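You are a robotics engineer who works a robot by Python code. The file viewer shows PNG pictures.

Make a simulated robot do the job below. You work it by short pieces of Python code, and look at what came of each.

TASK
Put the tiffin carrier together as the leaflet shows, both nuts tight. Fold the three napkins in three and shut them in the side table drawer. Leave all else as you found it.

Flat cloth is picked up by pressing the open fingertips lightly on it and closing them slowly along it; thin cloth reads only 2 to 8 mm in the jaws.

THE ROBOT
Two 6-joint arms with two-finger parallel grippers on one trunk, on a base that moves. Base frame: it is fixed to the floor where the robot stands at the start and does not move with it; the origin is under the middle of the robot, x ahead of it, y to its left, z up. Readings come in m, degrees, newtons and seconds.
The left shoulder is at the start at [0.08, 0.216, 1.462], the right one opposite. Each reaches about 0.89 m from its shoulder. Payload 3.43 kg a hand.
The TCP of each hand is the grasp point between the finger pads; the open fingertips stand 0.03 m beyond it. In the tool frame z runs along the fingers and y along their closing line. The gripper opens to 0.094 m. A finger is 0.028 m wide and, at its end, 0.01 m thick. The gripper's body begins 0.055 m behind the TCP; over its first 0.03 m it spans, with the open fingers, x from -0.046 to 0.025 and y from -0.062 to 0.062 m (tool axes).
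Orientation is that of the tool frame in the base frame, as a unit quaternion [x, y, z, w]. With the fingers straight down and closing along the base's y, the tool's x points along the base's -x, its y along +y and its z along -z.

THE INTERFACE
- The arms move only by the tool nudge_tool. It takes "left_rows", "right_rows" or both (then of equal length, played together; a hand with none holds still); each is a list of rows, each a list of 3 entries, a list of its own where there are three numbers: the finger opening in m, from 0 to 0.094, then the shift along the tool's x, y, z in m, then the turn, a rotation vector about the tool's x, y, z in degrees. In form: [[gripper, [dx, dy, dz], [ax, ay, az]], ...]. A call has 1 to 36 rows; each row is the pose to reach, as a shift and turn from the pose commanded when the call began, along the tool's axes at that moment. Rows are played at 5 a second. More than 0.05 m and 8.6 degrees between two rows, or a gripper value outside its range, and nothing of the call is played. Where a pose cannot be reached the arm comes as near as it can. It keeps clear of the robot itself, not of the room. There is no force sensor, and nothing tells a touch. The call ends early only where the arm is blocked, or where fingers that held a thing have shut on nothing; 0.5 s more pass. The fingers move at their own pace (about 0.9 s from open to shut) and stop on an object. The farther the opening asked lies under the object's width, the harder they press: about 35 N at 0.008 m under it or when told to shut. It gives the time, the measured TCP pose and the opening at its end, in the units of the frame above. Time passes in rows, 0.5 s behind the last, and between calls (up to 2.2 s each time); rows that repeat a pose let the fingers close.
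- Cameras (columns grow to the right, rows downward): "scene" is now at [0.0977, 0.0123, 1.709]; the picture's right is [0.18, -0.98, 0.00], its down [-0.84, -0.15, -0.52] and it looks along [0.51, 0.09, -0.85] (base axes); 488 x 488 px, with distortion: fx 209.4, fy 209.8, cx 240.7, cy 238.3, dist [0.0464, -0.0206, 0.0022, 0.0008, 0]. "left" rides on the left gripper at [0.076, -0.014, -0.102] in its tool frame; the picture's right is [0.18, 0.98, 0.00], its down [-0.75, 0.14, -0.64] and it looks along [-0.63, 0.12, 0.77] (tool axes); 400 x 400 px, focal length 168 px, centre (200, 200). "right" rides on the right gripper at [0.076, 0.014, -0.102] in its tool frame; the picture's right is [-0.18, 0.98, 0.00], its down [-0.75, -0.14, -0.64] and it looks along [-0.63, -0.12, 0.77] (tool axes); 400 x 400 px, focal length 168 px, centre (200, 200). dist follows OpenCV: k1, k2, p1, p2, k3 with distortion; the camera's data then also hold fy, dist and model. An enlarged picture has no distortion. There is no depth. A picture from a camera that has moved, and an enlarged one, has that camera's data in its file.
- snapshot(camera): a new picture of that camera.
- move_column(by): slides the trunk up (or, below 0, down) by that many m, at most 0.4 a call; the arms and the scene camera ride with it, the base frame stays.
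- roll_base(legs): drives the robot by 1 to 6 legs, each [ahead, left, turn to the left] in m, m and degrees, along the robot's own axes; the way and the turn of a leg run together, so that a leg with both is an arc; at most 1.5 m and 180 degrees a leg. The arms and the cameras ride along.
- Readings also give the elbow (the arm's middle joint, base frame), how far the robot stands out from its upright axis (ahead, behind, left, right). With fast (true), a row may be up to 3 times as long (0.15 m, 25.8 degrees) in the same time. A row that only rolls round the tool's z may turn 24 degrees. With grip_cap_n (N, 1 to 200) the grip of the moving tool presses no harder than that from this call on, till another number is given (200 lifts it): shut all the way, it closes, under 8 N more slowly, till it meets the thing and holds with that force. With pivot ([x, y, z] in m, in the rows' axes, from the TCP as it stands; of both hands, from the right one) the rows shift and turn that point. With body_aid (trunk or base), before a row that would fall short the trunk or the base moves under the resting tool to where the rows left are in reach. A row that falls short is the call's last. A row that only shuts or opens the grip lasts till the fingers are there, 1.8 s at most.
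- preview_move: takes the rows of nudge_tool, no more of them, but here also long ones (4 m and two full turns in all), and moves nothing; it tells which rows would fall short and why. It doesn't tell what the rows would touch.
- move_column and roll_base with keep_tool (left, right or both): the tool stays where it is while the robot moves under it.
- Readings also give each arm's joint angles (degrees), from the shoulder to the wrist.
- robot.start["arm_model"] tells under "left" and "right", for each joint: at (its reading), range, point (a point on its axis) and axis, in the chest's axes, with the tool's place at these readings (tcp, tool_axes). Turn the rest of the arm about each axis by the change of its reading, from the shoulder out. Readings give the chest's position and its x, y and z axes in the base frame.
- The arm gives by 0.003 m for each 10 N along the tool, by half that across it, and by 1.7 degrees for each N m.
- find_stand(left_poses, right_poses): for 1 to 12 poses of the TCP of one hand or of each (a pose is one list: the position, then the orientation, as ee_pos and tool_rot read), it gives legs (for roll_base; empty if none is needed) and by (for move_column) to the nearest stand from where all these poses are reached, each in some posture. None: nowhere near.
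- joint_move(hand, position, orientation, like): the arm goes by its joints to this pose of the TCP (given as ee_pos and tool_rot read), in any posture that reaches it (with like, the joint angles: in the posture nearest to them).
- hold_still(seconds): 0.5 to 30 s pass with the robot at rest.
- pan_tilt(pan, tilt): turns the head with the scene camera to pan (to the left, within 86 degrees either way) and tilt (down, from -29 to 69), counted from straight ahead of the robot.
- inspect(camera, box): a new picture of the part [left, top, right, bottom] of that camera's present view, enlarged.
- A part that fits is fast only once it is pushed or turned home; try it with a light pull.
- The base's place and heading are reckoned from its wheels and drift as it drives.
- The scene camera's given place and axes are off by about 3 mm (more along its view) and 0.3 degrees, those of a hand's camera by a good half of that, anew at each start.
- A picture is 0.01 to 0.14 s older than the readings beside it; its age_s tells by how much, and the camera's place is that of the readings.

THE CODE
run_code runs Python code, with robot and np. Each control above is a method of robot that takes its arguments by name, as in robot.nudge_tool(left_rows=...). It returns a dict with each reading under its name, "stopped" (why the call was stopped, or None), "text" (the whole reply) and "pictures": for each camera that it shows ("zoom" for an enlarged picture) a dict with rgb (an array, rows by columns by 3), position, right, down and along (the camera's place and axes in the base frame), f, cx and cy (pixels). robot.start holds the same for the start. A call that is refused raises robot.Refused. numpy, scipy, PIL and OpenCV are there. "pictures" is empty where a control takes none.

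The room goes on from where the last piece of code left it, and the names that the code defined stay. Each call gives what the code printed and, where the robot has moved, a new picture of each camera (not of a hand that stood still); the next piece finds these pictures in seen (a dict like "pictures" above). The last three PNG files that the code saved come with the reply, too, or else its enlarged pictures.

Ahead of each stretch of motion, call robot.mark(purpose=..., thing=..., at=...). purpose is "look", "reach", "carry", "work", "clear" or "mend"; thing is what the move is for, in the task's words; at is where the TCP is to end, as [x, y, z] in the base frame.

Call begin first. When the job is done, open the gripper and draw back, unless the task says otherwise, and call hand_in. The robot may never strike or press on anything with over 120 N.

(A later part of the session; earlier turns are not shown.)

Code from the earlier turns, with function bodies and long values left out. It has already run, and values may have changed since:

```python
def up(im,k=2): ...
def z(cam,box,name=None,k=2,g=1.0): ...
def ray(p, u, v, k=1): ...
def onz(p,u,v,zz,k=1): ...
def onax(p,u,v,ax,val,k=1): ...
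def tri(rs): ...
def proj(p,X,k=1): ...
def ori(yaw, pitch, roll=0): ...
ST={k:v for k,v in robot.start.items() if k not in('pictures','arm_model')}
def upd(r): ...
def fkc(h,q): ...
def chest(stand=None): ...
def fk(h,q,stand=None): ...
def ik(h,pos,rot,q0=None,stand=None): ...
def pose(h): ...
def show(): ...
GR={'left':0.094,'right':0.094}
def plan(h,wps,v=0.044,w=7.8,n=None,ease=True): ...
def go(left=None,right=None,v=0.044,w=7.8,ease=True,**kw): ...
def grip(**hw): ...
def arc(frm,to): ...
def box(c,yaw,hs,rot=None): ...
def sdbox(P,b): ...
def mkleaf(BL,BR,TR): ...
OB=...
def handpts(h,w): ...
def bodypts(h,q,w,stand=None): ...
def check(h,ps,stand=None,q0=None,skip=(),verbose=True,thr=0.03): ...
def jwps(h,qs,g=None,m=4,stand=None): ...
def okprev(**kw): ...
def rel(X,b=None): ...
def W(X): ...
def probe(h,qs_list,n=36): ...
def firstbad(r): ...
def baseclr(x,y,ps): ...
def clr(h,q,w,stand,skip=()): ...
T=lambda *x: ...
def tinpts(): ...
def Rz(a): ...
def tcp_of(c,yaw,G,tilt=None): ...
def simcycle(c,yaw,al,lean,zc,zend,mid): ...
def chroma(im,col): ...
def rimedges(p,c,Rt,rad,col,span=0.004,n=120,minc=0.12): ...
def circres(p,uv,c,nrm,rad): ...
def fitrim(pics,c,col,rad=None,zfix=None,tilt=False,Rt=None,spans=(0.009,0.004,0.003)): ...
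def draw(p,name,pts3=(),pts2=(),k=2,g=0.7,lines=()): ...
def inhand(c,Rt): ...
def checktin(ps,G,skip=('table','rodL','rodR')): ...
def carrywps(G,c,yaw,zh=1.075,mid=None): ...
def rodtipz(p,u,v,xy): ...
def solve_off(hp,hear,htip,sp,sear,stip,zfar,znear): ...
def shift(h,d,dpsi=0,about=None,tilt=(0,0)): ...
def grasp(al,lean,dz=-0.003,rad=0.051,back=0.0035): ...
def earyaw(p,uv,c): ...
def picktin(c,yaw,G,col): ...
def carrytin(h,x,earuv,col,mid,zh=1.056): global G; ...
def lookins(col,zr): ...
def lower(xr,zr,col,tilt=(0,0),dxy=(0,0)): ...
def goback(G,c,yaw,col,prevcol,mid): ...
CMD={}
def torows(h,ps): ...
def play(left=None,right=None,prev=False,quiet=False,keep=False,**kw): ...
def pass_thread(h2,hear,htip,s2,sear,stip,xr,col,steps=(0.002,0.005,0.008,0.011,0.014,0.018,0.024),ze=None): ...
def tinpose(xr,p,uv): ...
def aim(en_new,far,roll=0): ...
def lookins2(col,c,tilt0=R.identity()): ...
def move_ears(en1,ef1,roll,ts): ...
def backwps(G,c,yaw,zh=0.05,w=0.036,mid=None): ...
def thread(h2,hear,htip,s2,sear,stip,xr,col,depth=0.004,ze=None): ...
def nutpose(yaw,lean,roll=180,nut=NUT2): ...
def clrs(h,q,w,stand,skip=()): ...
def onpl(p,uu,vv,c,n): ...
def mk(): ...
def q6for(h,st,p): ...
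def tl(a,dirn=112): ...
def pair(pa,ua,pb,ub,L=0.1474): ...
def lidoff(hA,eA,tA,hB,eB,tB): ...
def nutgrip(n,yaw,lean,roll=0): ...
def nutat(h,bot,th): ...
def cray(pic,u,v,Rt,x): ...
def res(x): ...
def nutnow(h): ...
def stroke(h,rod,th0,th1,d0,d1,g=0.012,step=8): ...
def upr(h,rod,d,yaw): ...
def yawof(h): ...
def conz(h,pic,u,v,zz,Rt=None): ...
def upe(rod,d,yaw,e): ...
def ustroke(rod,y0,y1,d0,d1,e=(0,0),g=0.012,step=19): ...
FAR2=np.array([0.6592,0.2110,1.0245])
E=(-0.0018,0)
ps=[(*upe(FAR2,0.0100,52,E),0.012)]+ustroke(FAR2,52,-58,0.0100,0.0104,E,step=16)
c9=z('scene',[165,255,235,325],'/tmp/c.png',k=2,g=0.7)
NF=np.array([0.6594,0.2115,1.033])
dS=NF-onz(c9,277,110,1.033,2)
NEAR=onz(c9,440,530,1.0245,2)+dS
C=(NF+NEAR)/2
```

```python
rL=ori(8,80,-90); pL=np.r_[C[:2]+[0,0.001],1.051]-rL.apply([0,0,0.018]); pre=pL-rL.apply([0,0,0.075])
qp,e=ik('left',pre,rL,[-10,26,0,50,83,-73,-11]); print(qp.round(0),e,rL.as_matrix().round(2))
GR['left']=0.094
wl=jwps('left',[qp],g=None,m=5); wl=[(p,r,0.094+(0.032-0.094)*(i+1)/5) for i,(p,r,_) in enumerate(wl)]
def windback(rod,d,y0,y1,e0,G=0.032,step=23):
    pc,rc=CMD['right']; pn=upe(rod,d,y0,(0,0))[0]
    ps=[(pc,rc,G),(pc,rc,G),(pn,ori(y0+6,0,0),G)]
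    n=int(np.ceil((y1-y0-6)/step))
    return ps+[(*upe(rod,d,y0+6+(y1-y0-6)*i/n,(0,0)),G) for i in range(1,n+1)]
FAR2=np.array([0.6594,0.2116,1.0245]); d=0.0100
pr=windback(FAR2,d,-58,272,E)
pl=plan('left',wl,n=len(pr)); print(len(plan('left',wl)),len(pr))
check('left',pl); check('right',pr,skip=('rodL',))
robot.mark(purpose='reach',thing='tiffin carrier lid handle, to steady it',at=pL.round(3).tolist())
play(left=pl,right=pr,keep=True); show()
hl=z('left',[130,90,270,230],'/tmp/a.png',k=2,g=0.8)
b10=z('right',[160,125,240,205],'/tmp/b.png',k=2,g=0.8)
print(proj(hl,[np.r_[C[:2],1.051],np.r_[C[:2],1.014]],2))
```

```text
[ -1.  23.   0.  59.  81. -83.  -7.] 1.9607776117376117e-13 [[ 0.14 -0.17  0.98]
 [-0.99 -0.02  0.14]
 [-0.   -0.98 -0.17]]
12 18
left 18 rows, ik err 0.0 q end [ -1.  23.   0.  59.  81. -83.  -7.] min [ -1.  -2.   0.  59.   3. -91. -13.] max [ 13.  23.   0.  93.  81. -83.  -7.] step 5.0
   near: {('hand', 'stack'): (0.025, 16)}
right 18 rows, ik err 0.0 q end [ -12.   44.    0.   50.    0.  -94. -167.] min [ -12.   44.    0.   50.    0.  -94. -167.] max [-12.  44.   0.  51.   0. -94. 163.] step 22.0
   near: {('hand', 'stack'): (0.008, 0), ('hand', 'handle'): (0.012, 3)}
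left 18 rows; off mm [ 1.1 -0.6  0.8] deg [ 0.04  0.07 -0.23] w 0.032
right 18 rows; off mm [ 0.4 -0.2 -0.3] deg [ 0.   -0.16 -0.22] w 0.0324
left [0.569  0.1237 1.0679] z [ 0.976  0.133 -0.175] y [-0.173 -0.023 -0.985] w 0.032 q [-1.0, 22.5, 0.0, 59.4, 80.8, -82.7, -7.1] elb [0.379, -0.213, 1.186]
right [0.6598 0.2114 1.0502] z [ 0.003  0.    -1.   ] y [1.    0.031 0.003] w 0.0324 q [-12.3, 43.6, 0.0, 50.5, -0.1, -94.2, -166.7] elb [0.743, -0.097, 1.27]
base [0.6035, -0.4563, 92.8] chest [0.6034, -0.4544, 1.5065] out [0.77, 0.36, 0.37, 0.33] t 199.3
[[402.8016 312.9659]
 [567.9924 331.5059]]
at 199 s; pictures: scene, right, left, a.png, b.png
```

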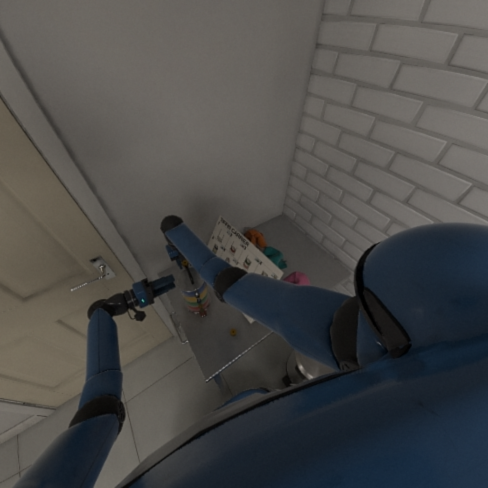

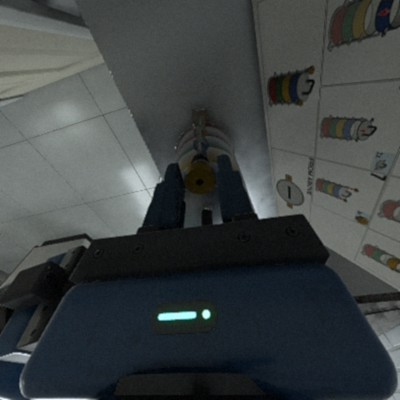

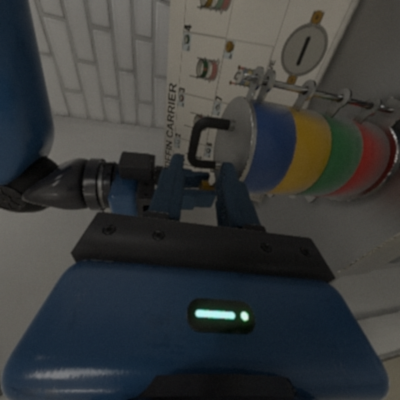

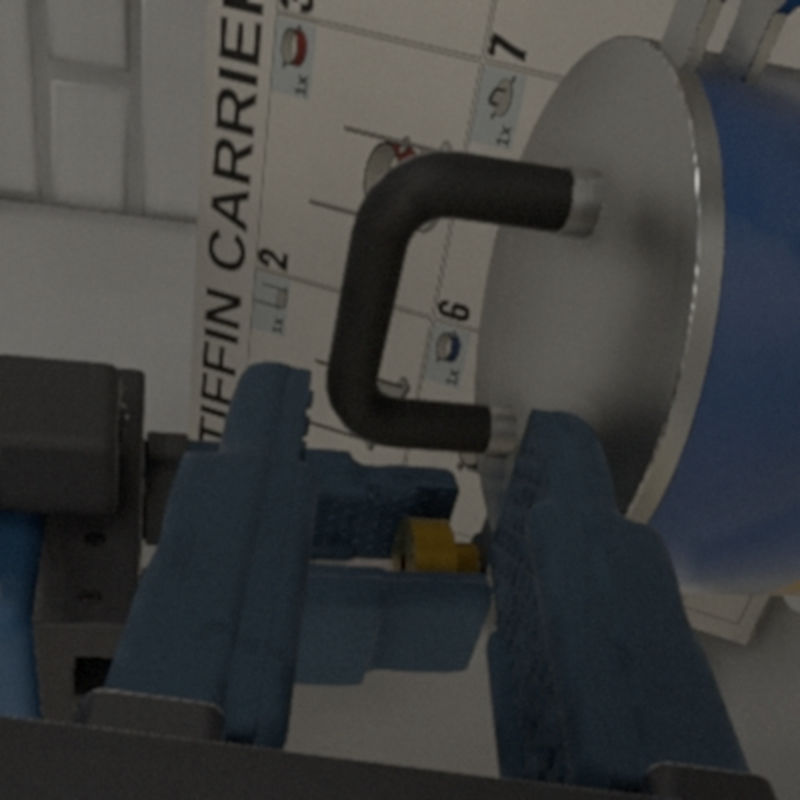

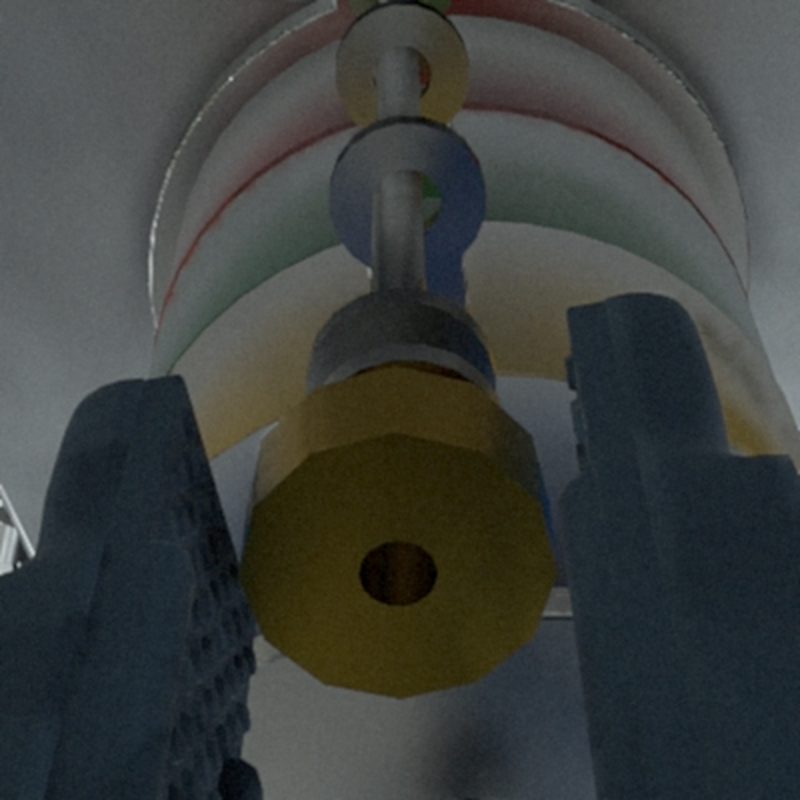

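```python
p,r=pose('right')
for y_ in (-0.0162,0.0162):
    print(proj(hl,[p+r.apply([x_,y_,0.03]) for x_ in (-0.014,0.014)],2))
print(onax(hl,368,300,0,0.659,2) if False else '')
def onx(pic,u,v,x0):
    o,d=ray(pic,u,v,2); o=np.array(o);d=np.array(d); return o+d*(x0-o[0])/d[0]
print('bar',onx(hl,368,300,0.659),'posts',onx(hl,600,203,0.658),onx(hl,515,430,0.659))
g1=z('left',[190,170,225,205],'/tmp/a.png',k=2,g=0.7)
print(proj(g1,[[0.6594,0.2116,zz] for zz in (1.012,1.02,1.034)],2))
g2=z('left',[225,55,285,115],'/tmp/b.png',k=2,g=0.7)
print(proj(g2,[NEAR,NEAR-[0,0,0.0125]],2))
```

```text
[[479.9613 574.5254]
 [453.3583 648.819 ]]
[[455.2408 492.3633]
 [432.3836 566.7332]]

bar [0.659  0.1343 1.0587] posts [0.658  0.1078 1.0175] [0.659  0.1631 1.0177]
[[558.807  463.2563]
 [447.6843 458.4365]
 [249.095  449.8228]]
[[288.5258 237.7043]
 [452.5974 276.9636]]
at 199 s; pictures: a.png, b.png
```

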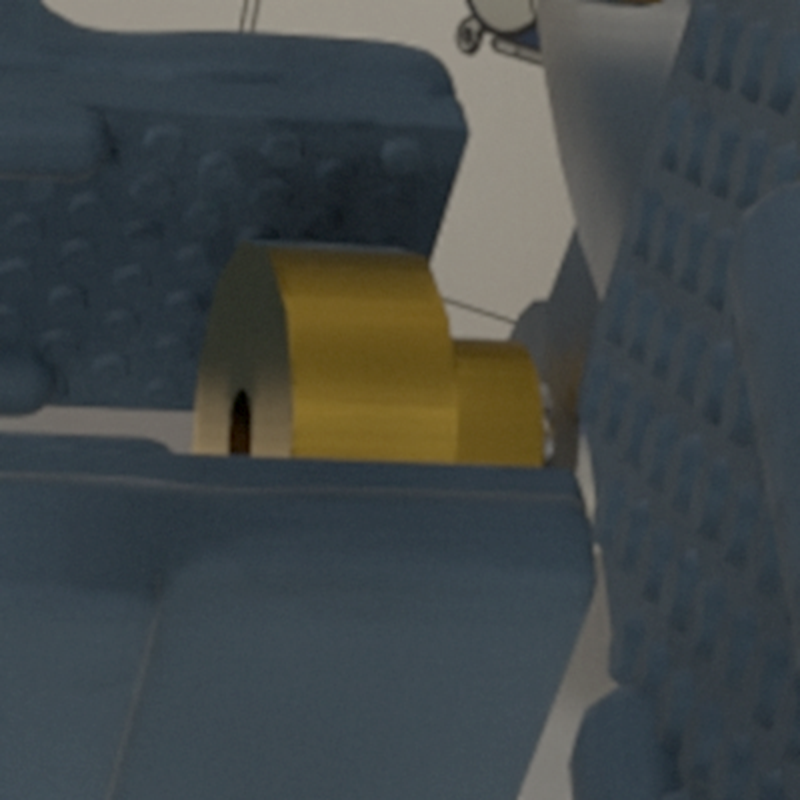

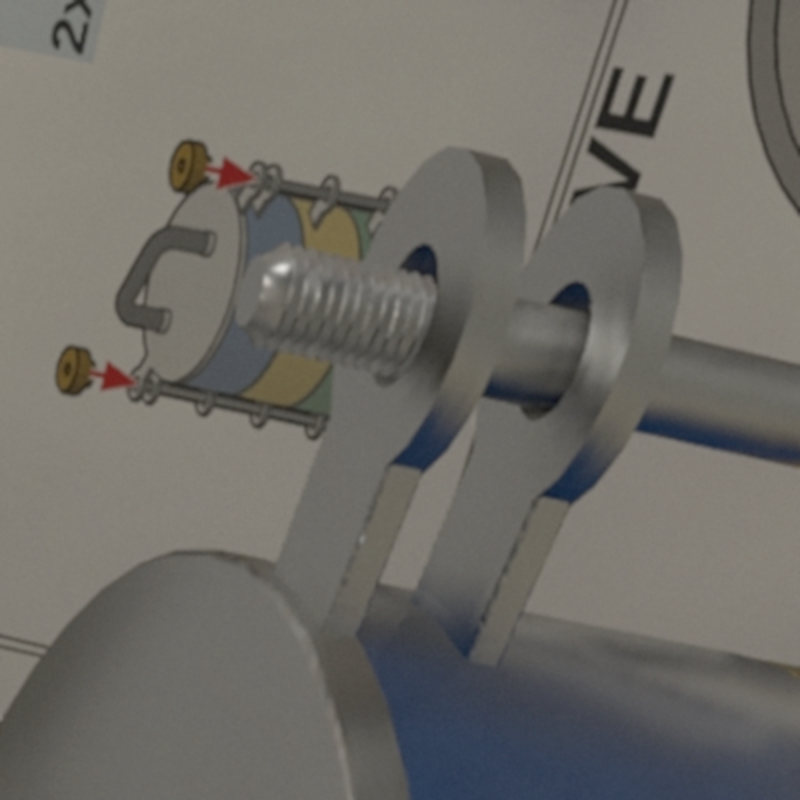

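```python
print(onx(g2,250,288,0.6578))
pL=np.array([0.659,0.137,1.0572])-rL.apply([0,0,0.018])
ps=plan('left',[(pL,rL,0.030)],v=0.03); play(left=ps,keep=True)
hl=z('left',[150,130,250,230],'/tmp/a.png',k=2,g=0.8)
```

```text
[0.6578 0.0637 1.026 ]
left 4 rows; off mm [ 1.1 -0.6  0.9] deg [ 0.09  0.12 -0.3 ] w 0.032
at 201 s; pictures: scene, left, a.png
```

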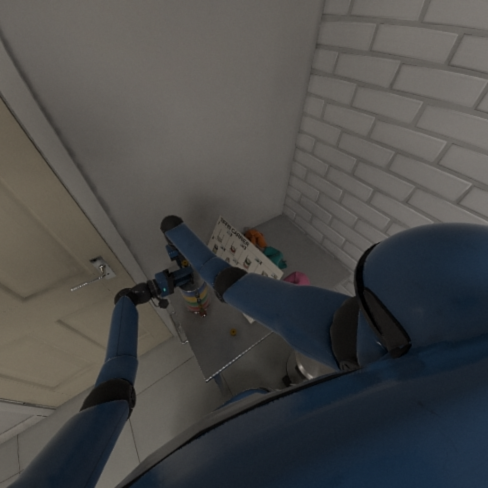

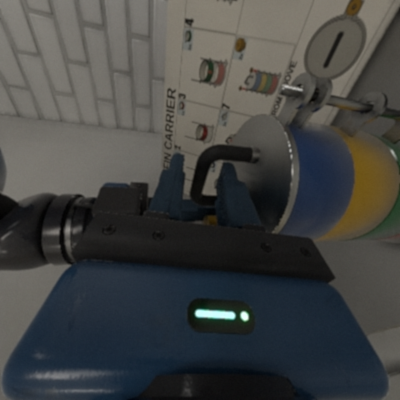

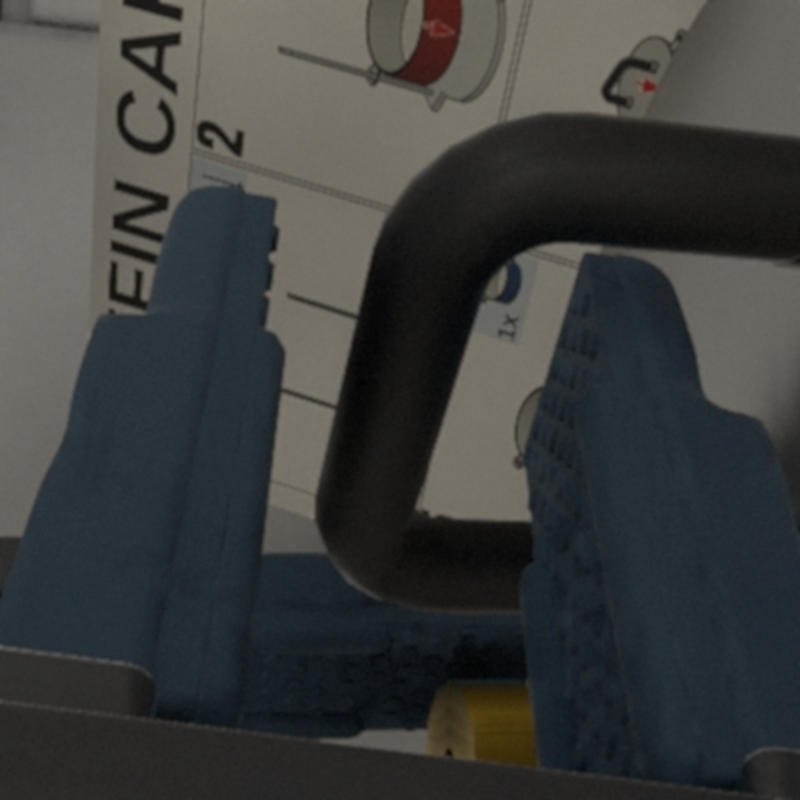

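```python
p,r=pose('right'); c=conz('right',b10,398,573,1.0325); print(c,r.inv().apply(c-p))
pl,rl=CMD['left']; pr_,rr_=CMD['right']
robot.mark(purpose='work',thing='nut',at=pr_.round(3).tolist())
play(left=[(pl+[0,0,0.0008],rl,0.002)]*4,right=[(pr_,rr_,0.012)]*4,keep=True); show()
E=(-0.0008,0); FAR2=np.r_[(pr_+rr_.apply([E[0],0,0]))[:2],1.0245]
play(right=ustroke(FAR2,272,110,0.0102,0.0108,E,step=18),keep=True); print(pose('right')[0],pose('left')[0],ST['chest position'],ST['right_joint angles'])
b11=z('right',[160,125,240,205],'/tmp/b.png',k=2,g=0.8)
hl=z('left',[170,170,250,250],'/tmp/a.png',k=2,g=0.7)
```

```text
[0.6621 0.2124 1.0325] [0.0011 0.0024 0.0178]
left 4 rows; off mm [1.3 0.4 2.6] deg [ 0.69 -0.06 -0.23] w 0.0109
right 4 rows; off mm [ 0.2  0.  -0.8] deg [-0.08 -0.08 -0.22] w 0.0257
left [0.6427 0.1349 1.0637] z [ 0.976  0.135 -0.171] y [-0.171 -0.012 -0.985] w 0.0109 q [-9.6, 25.9, 0.0, 52.9, 82.9, -73.9, -9.7] elb [0.407, -0.195, 1.197]
right [0.6596 0.2116 1.0497] z [ 0.001 -0.001 -1.   ] y [1.    0.031 0.001] w 0.0257 q [-12.3, 43.7, 0.0, 50.2, 0.0, -94.0, -166.7] elb [0.743, -0.097, 1.27]
base [0.6035, -0.4563, 92.8] chest [0.6034, -0.4546, 1.5065] out [0.77, 0.36, 0.37, 0.33] t 202.0
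right 9 rows; off mm [-0.   1.6 -0.4] deg [ 0.16  0.03 -0.62] w 0.0257
[0.6597 0.2116 1.0493] [0.6426 0.1353 1.0637] [0.6032, -0.4537, 1.5065] [-12.3, 43.3, 0.0, 51.1, 0.0, -94.0, -4.3]
at 204 s; pictures: scene, right, left, b.png, a.png
```

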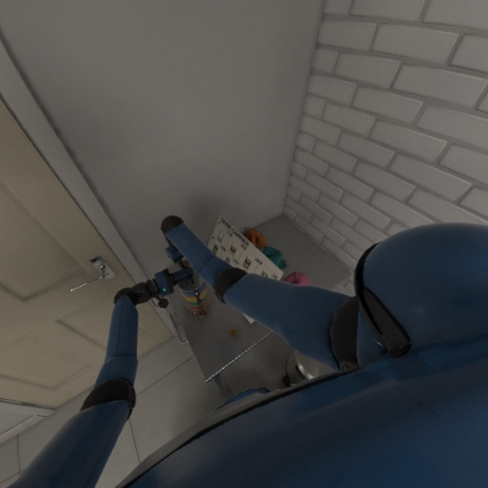

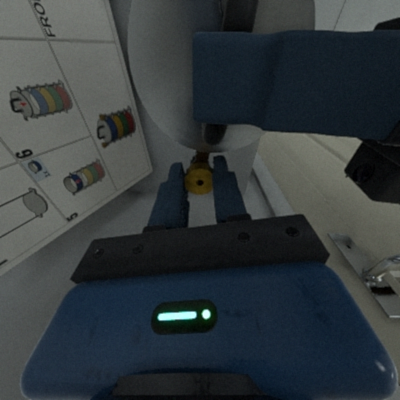

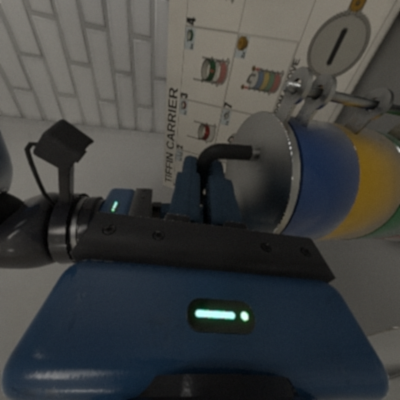

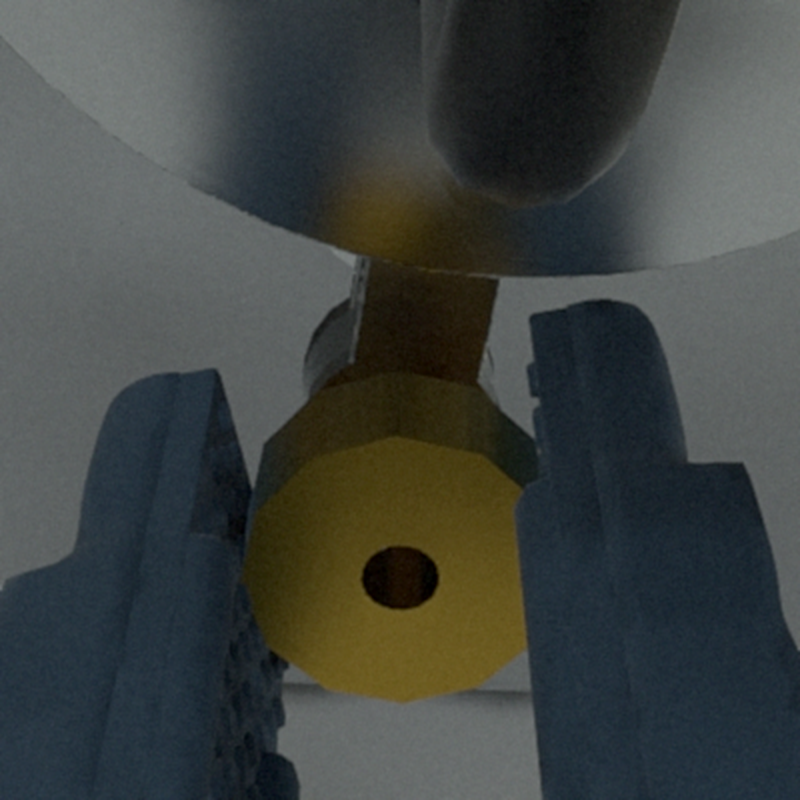

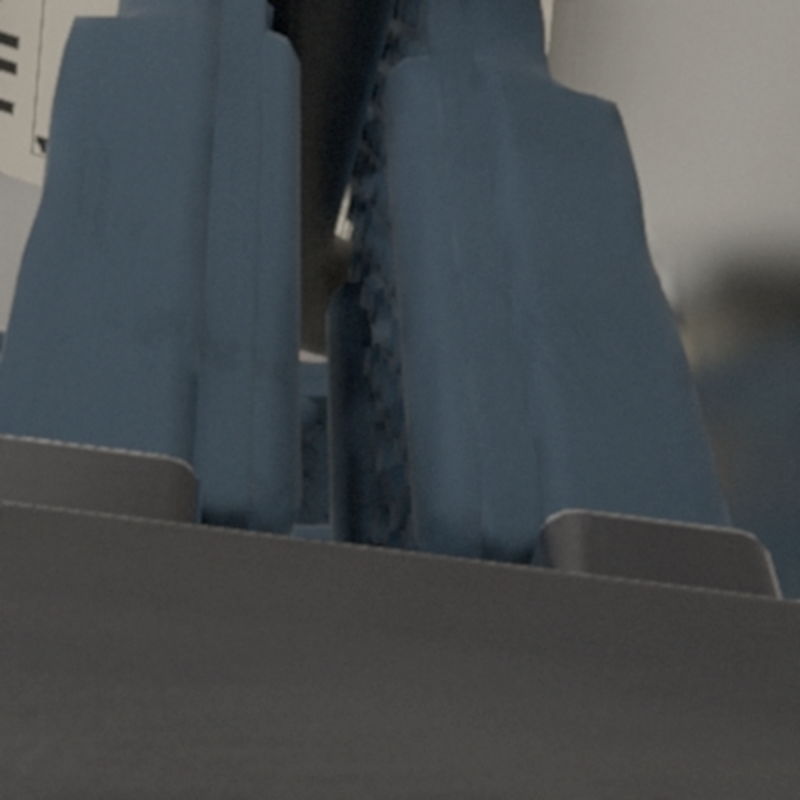

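```python
def nutang(h='right',name='/tmp/b.png'):
    return z(h,[160,135,240,215],name,k=2,g=0.6)
play(right=ustroke(FAR2,110,30,0.0110,0.0113,E,step=16),keep=True); print(pose('right')[0],pose('left')[0],ST['chest position'],ST['right_joint angles'])
nutang(name='/tmp/a.png')
play(right=ustroke(FAR2,30,-58,0.0113,0.0116,E,step=16),keep=True); print(pose('right')[0],pose('left')[0],ST['chest position'],ST['right_joint angles'])
b12=nutang()
```

```text
right 5 rows; off mm [1.  1.2 0.1] deg [ 0.06 -0.22 -0.57] w 0.0257
[0.6597 0.2116 1.0493] [0.6426 0.1351 1.0636] [0.6035, -0.4541, 1.5065] [-12.4, 43.6, 0.0, 50.5, -0.3, -94.0, 75.7]
right 6 rows; off mm [0.7 0.  0.3] deg [ 0.1  -0.06 -0.41] w 0.0257
[0.6597 0.2115 1.0492] [0.6426 0.1351 1.0638] [0.6036, -0.4545, 1.5066] [-12.3, 43.6, 0.0, 50.3, -0.1, -93.9, 163.5]
at 207 s; pictures: scene, right, a.png, b.png
```

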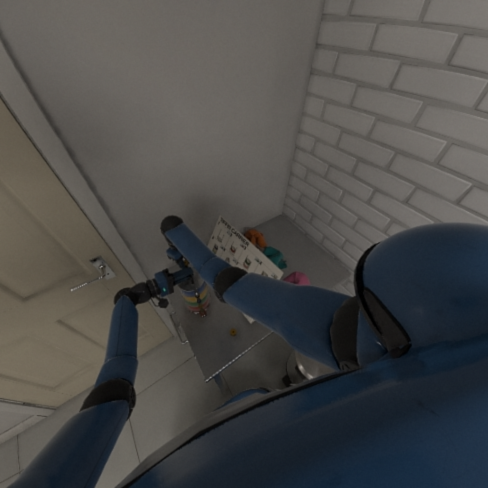

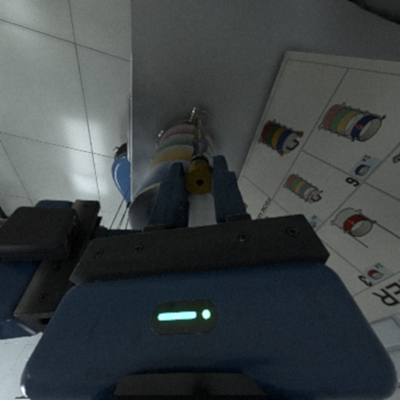

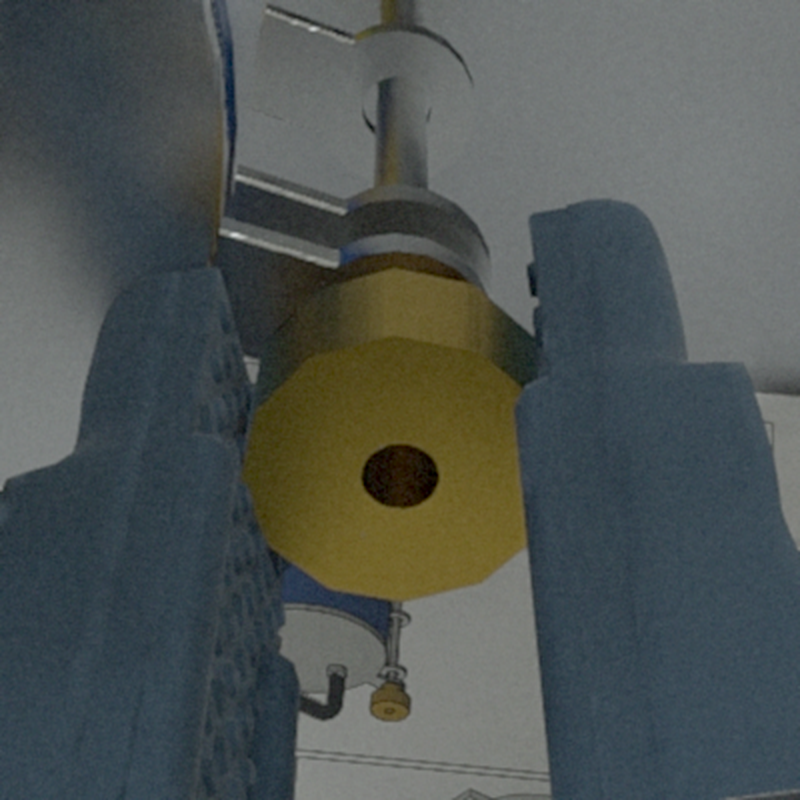

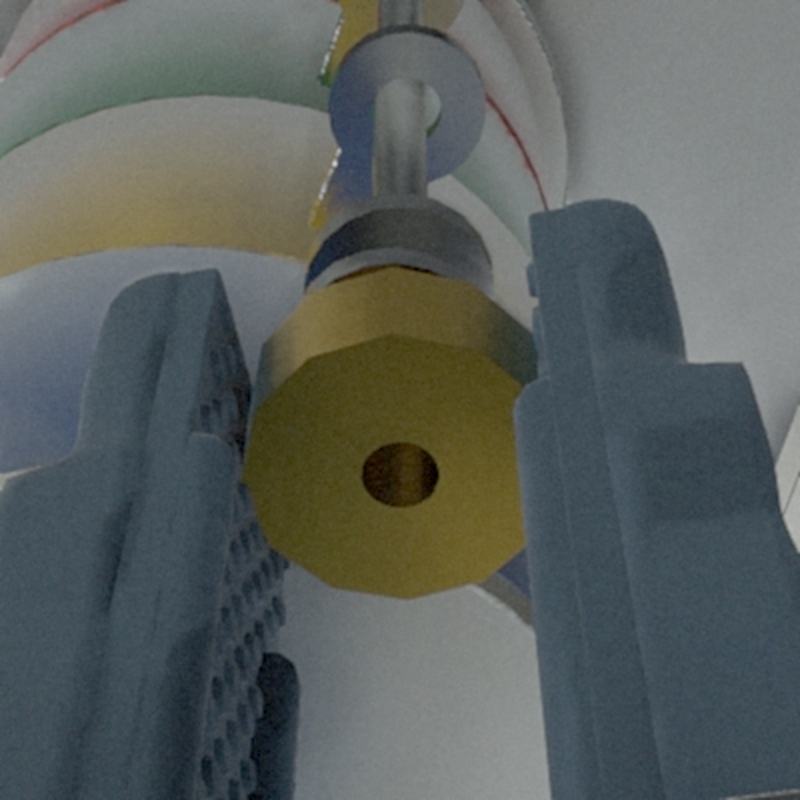

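```python
FAR2=np.array([0.6596,0.2116,1.0245]); E=(0,0); d=0.0110
pr=windback(FAR2,d,-58,272,E); play(right=pr,keep=True)
grip(right=0.0,grip_cap_n=200); print(pose('right')[0],yawof('right'))
nutang(name='/tmp/a.png')
play(right=ustroke(FAR2,272,212,d,d+0.0002,E,g=0.0,step=15),keep=True); print(pose('right')[0],pose('left')[0],ST['chest position'],ST['right_joint angles'])
b12=nutang()
```

```text
right 18 rows; off mm [ 0.2 -0.3  0.3] deg [-0.24 -0.09 -0.06] w 0.0316
{'right': 0.0257} None
[0.6597 0.2114 1.0496] -88.05537379895053
right 4 rows; off mm [-0.2 -0.1  0.1] deg [-0.08 -0.14 -0.2 ] w 0.0257
[0.6594 0.2115 1.0494] [0.6427 0.1348 1.0638] [0.6034, -0.455, 1.5065] [-12.3, 43.8, 0.0, 50.0, -0.1, -93.9, -106.7]
at 214 s; pictures: scene, right, a.png, b.png
```

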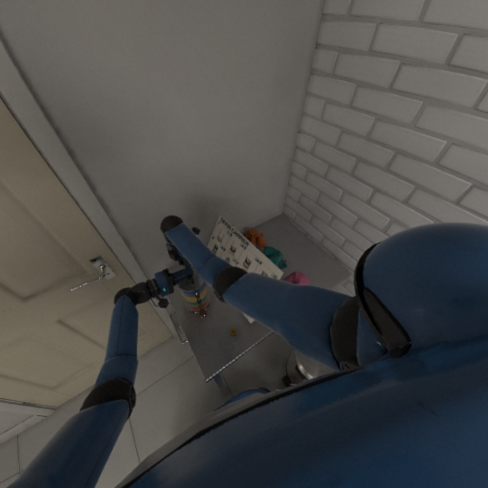

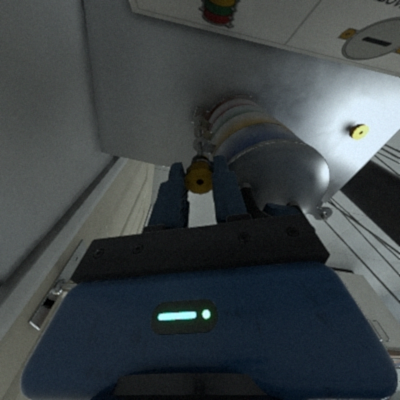

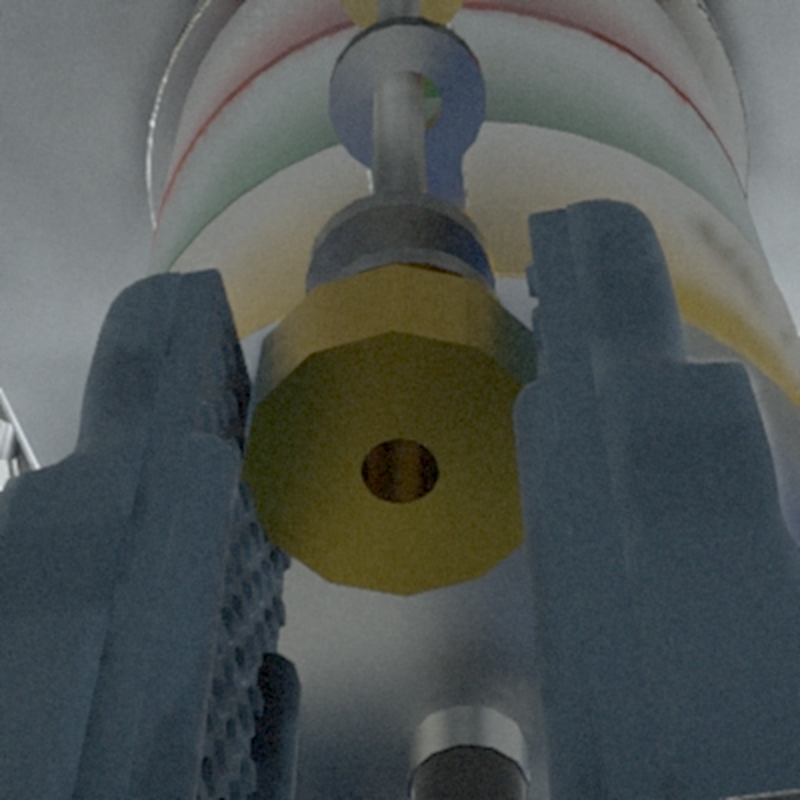

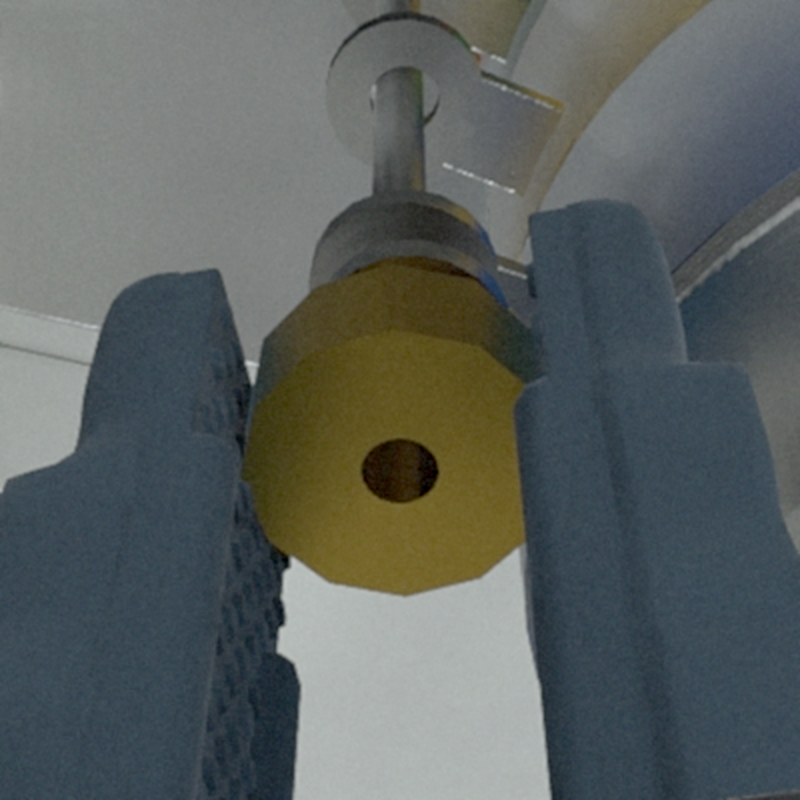

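```python
play(right=ustroke(FAR2,212,167,d+0.0002,d+0.0003,E,g=0.0,step=12),keep=True); print(pose('right')[0],pose('left')[0],ST['chest position'],ST['right_joint angles'])
b13=nutang()
```

```text
right 4 rows; off mm [-0.2  0.1  0.1] deg [-0.13 -0.1  -0.33] w 0.0257
[0.6594 0.2117 1.0493] [0.6426 0.1347 1.0638] [0.6034, -0.455, 1.5065] [-12.3, 43.9, 0.0, 49.8, 0.0, -93.8, -61.6]
at 215 s; pictures: scene, right, b.png
```

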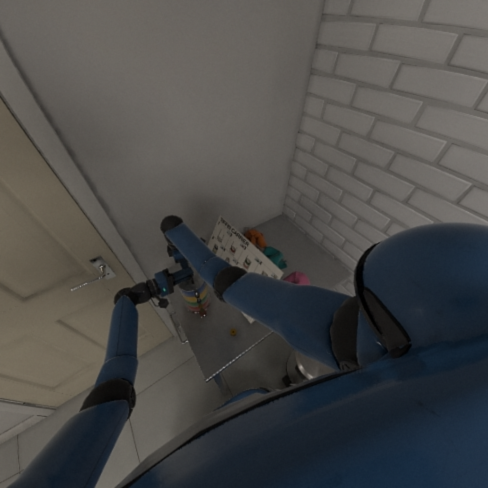

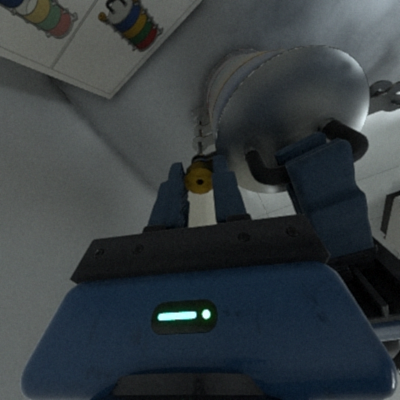

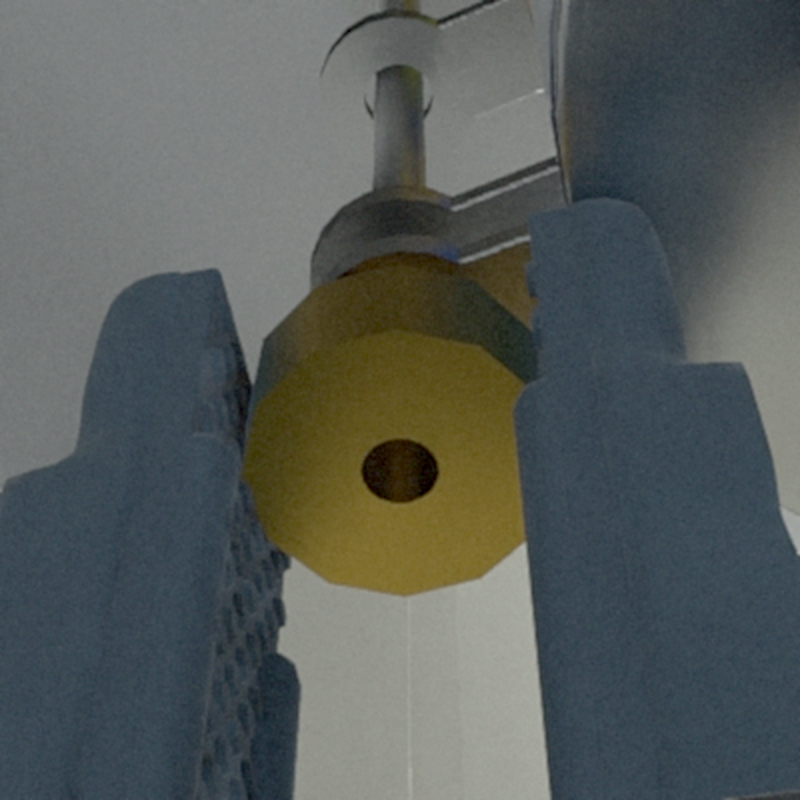

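```python
play(right=ustroke(FAR2,167,62,d+0.0003,d+0.0006,E,g=0.0,step=18),keep=True); print(pose('right')[0],pose('left')[0],ST['chest position'],ST['right_joint angles'])
b13=nutang(name='/tmp/a.png')
lag=np.degrees((pose('right')[1]*CMD['right'][1].inv()).as_rotvec())[2]
if lag<0.1:
    play(right=ustroke(FAR2,62,-43,d+0.0006,d+0.0009,E,g=0.0,step=18),keep=True); print(pose('right')[0],pose('left')[0],ST['chest position'],ST['right_joint angles'])
    b14=nutang()
```

```text
right 6 rows; off mm [0.2 0.2 0.1] deg [ 0.    0.   -0.15] w 0.0257
[0.6598 0.2118 1.049 ] [0.6426 0.1347 1.0638] [0.6034, -0.455, 1.5065] [-12.2, 43.8, 0.0, 49.9, 0.0, -93.7, 43.3]
right 6 rows; off mm [ 0.4 -0.3  0.6] deg [ 0.11 -0.04 -0.33] w 0.0254
[0.66   0.2113 1.0492] [0.6425 0.1347 1.0637] [0.6034, -0.4553, 1.5066] [-12.3, 43.6, 0.0, 50.3, -0.1, -93.8, 148.4]
at 219 s; pictures: scene, right, a.png, b.png
```

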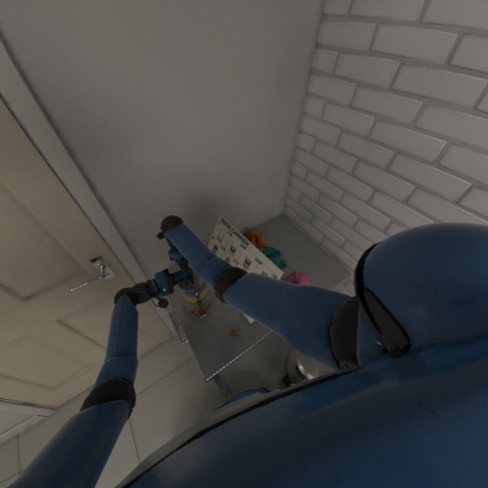

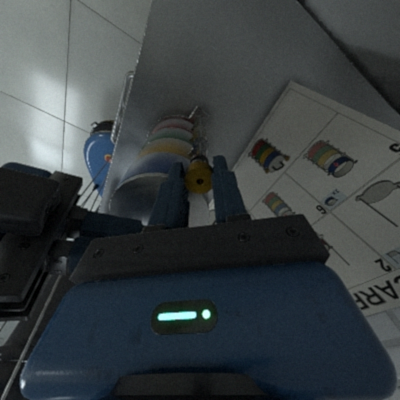

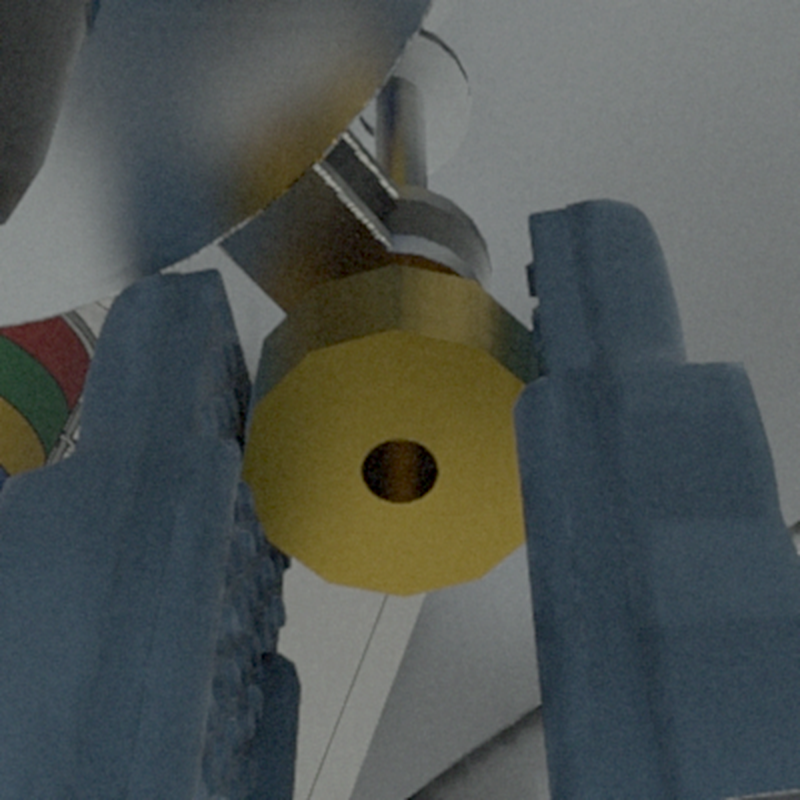

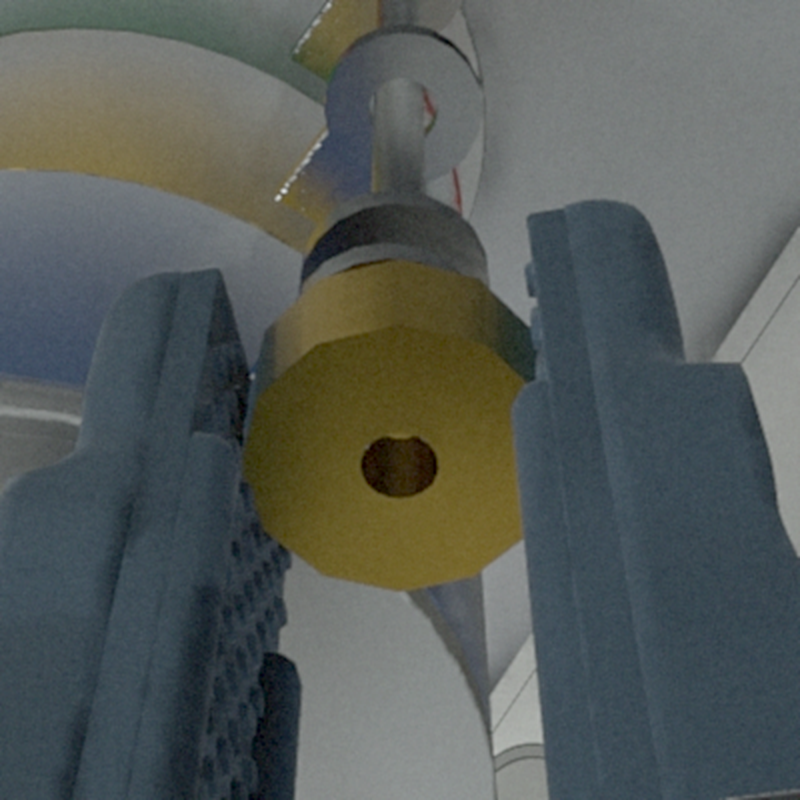

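```python
play(right=ustroke(FAR2,-43,-58,d+0.0009,d+0.0009,E,g=0.0,step=5),keep=True); print(pose('right')[0],pose('left')[0],ST['chest position'],ST['right_joint angles'])
b15=nutang()
```

```text
right 3 rows; off mm [ 0.3 -0.4  0.6] deg [ 0.1  -0.06 -0.57] w 0.0254
[0.6599 0.2112 1.0492] [0.6426 0.1347 1.0638] [0.6034, -0.455, 1.5065] [-12.3, 43.5, 0.0, 50.4, -0.1, -93.9, 163.6]
at 219 s; pictures: scene, right, b.png
```

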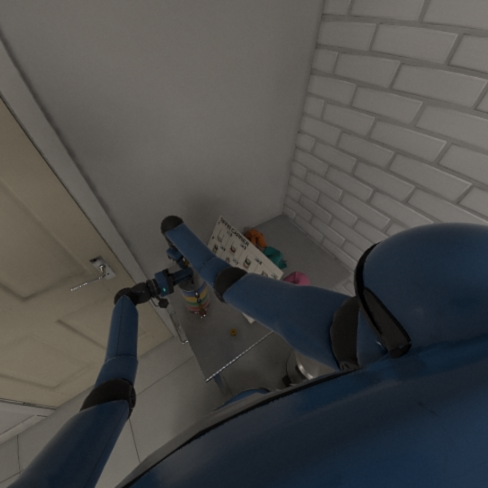

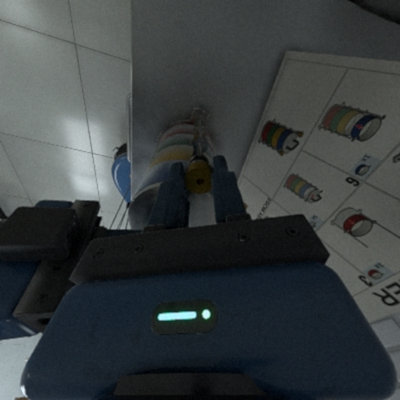

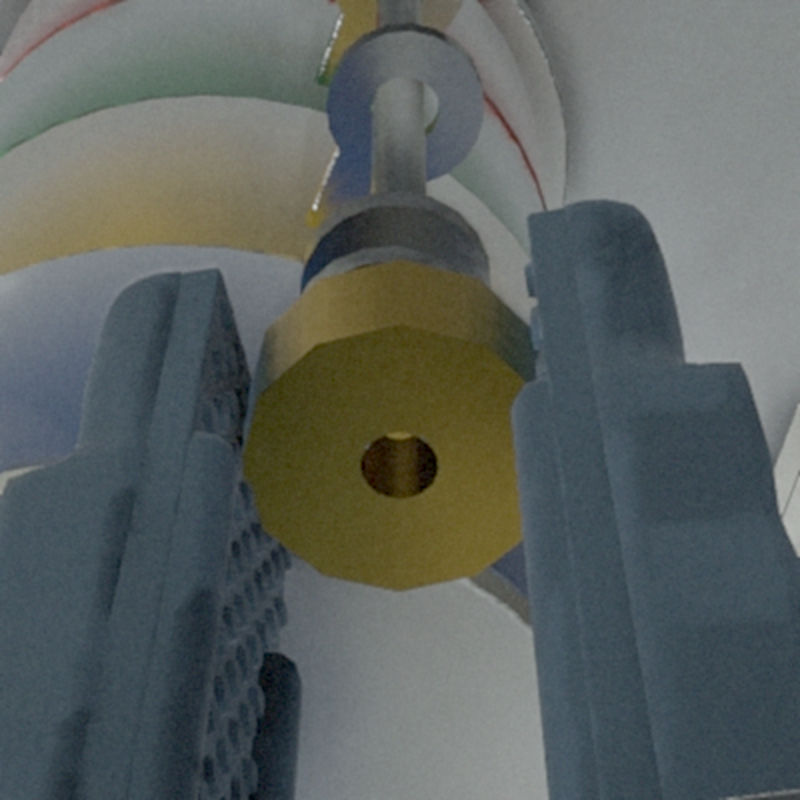

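```python
d=0.0122
pr=windback(FAR2,d,-58,212,E); play(right=pr,keep=True)
grip(right=0.0); print(pose('right')[0],yawof('right'))
nutang(name='/tmp/a.png')
play(right=ustroke(FAR2,212,167,d,d+0.0002,E,g=0.0,step=12),keep=True); print(pose('right')[0],pose('left')[0],ST['chest position'],ST['right_joint angles'])
b16=nutang()
```

```text
right 15 rows; off mm [-1.5 -0.4  1.7] deg [-0.22 -0.06 -0.06] w 0.0324
{'right': 0.0254} None
[0.6589 0.2111 1.0494] -147.84192965319812
right 4 rows; off mm [-0.8  0.2  1.2] deg [-0.11  0.01  0.03] w 0.0254
[0.6588 0.2118 1.0493] [0.6424 0.1345 1.0638] [0.6028, -0.455, 1.5065] [-12.3, 43.9, 0.0, 49.7, 0.1, -93.7, -61.9]
at 226 s; pictures: scene, right, a.png, b.png
```

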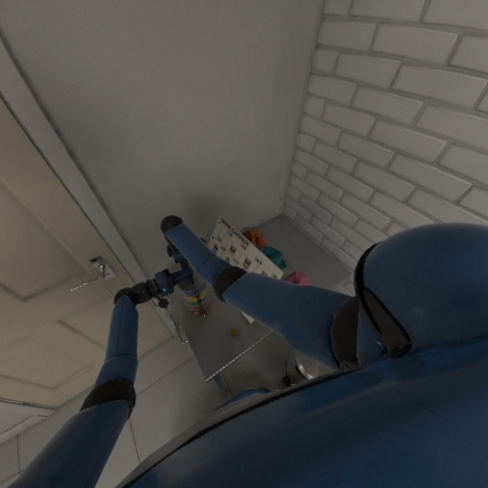

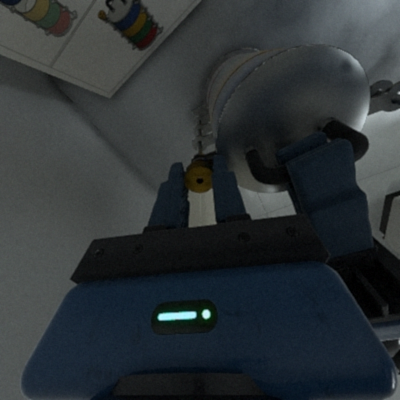

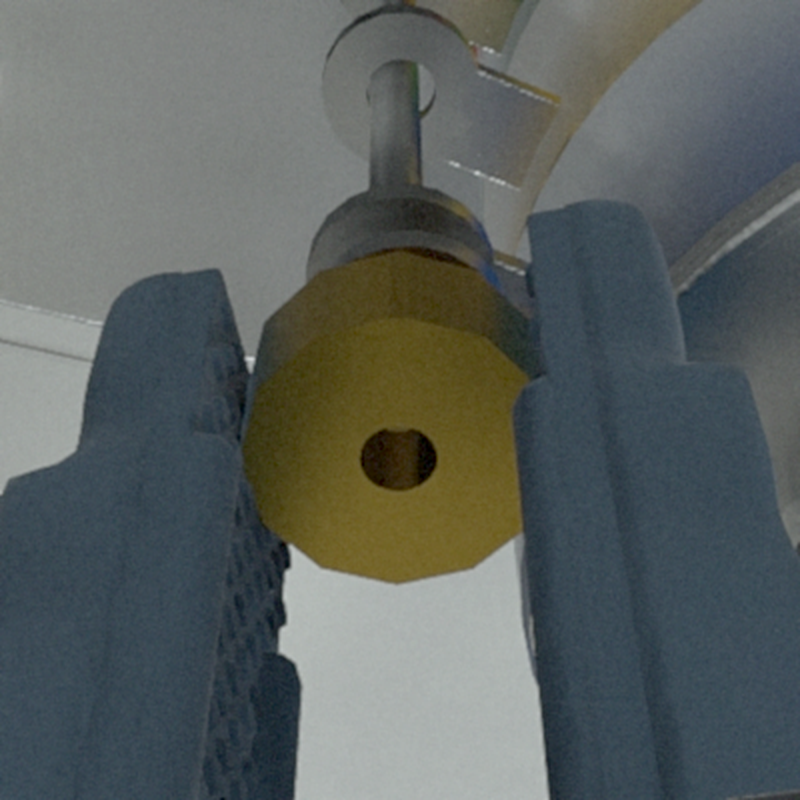

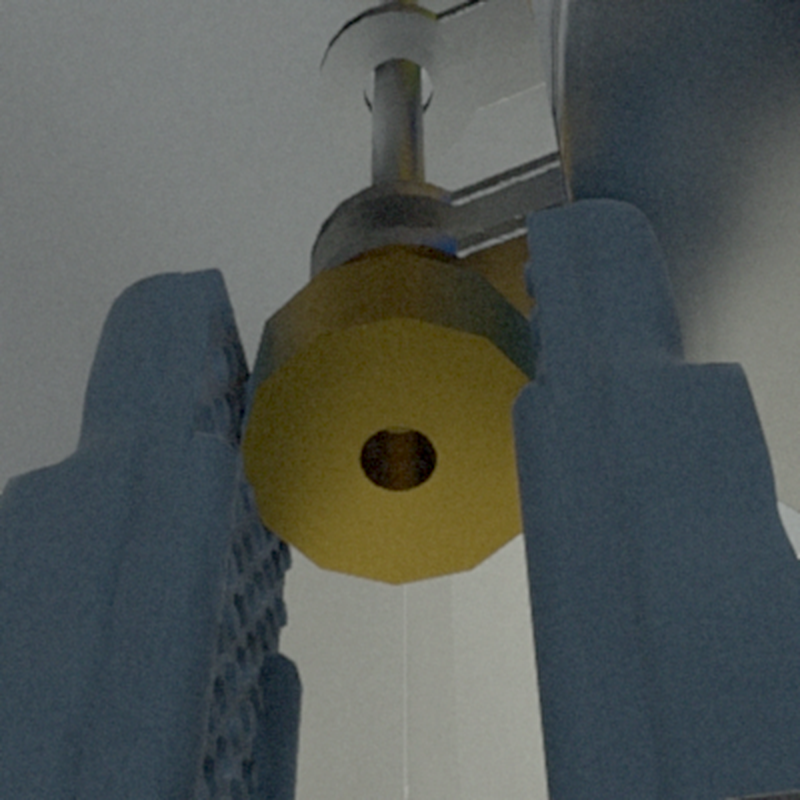

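```python
def tstep(rod,y0,y1,d,name='/tmp/b.png'):
    play(right=ustroke(rod,y0,y1,d,d,E,g=0.0,step=12),keep=True); print(pose('right')[0],pose('left')[0],ST['chest position'],ST['right_joint angles'])
    return nutang(name=name)
b17=tstep(FAR2,167,122,0.0118)
c9=z('scene',[150,240,235,325],'/tmp/c.png',k=2,g=0.7)
```

```text
right 4 rows; off mm [-0.3  0.7  0.5] deg [0.11 0.2  0.26] w 0.0254
[0.6593 0.2123 1.0492] [0.6424 0.1347 1.0638] [0.603, -0.4543, 1.5065] [-12.2, 43.6, 0.0, 50.4, 0.1, -93.7, -17.2]
at 227 s; pictures: scene, right, b.png, c.png
```

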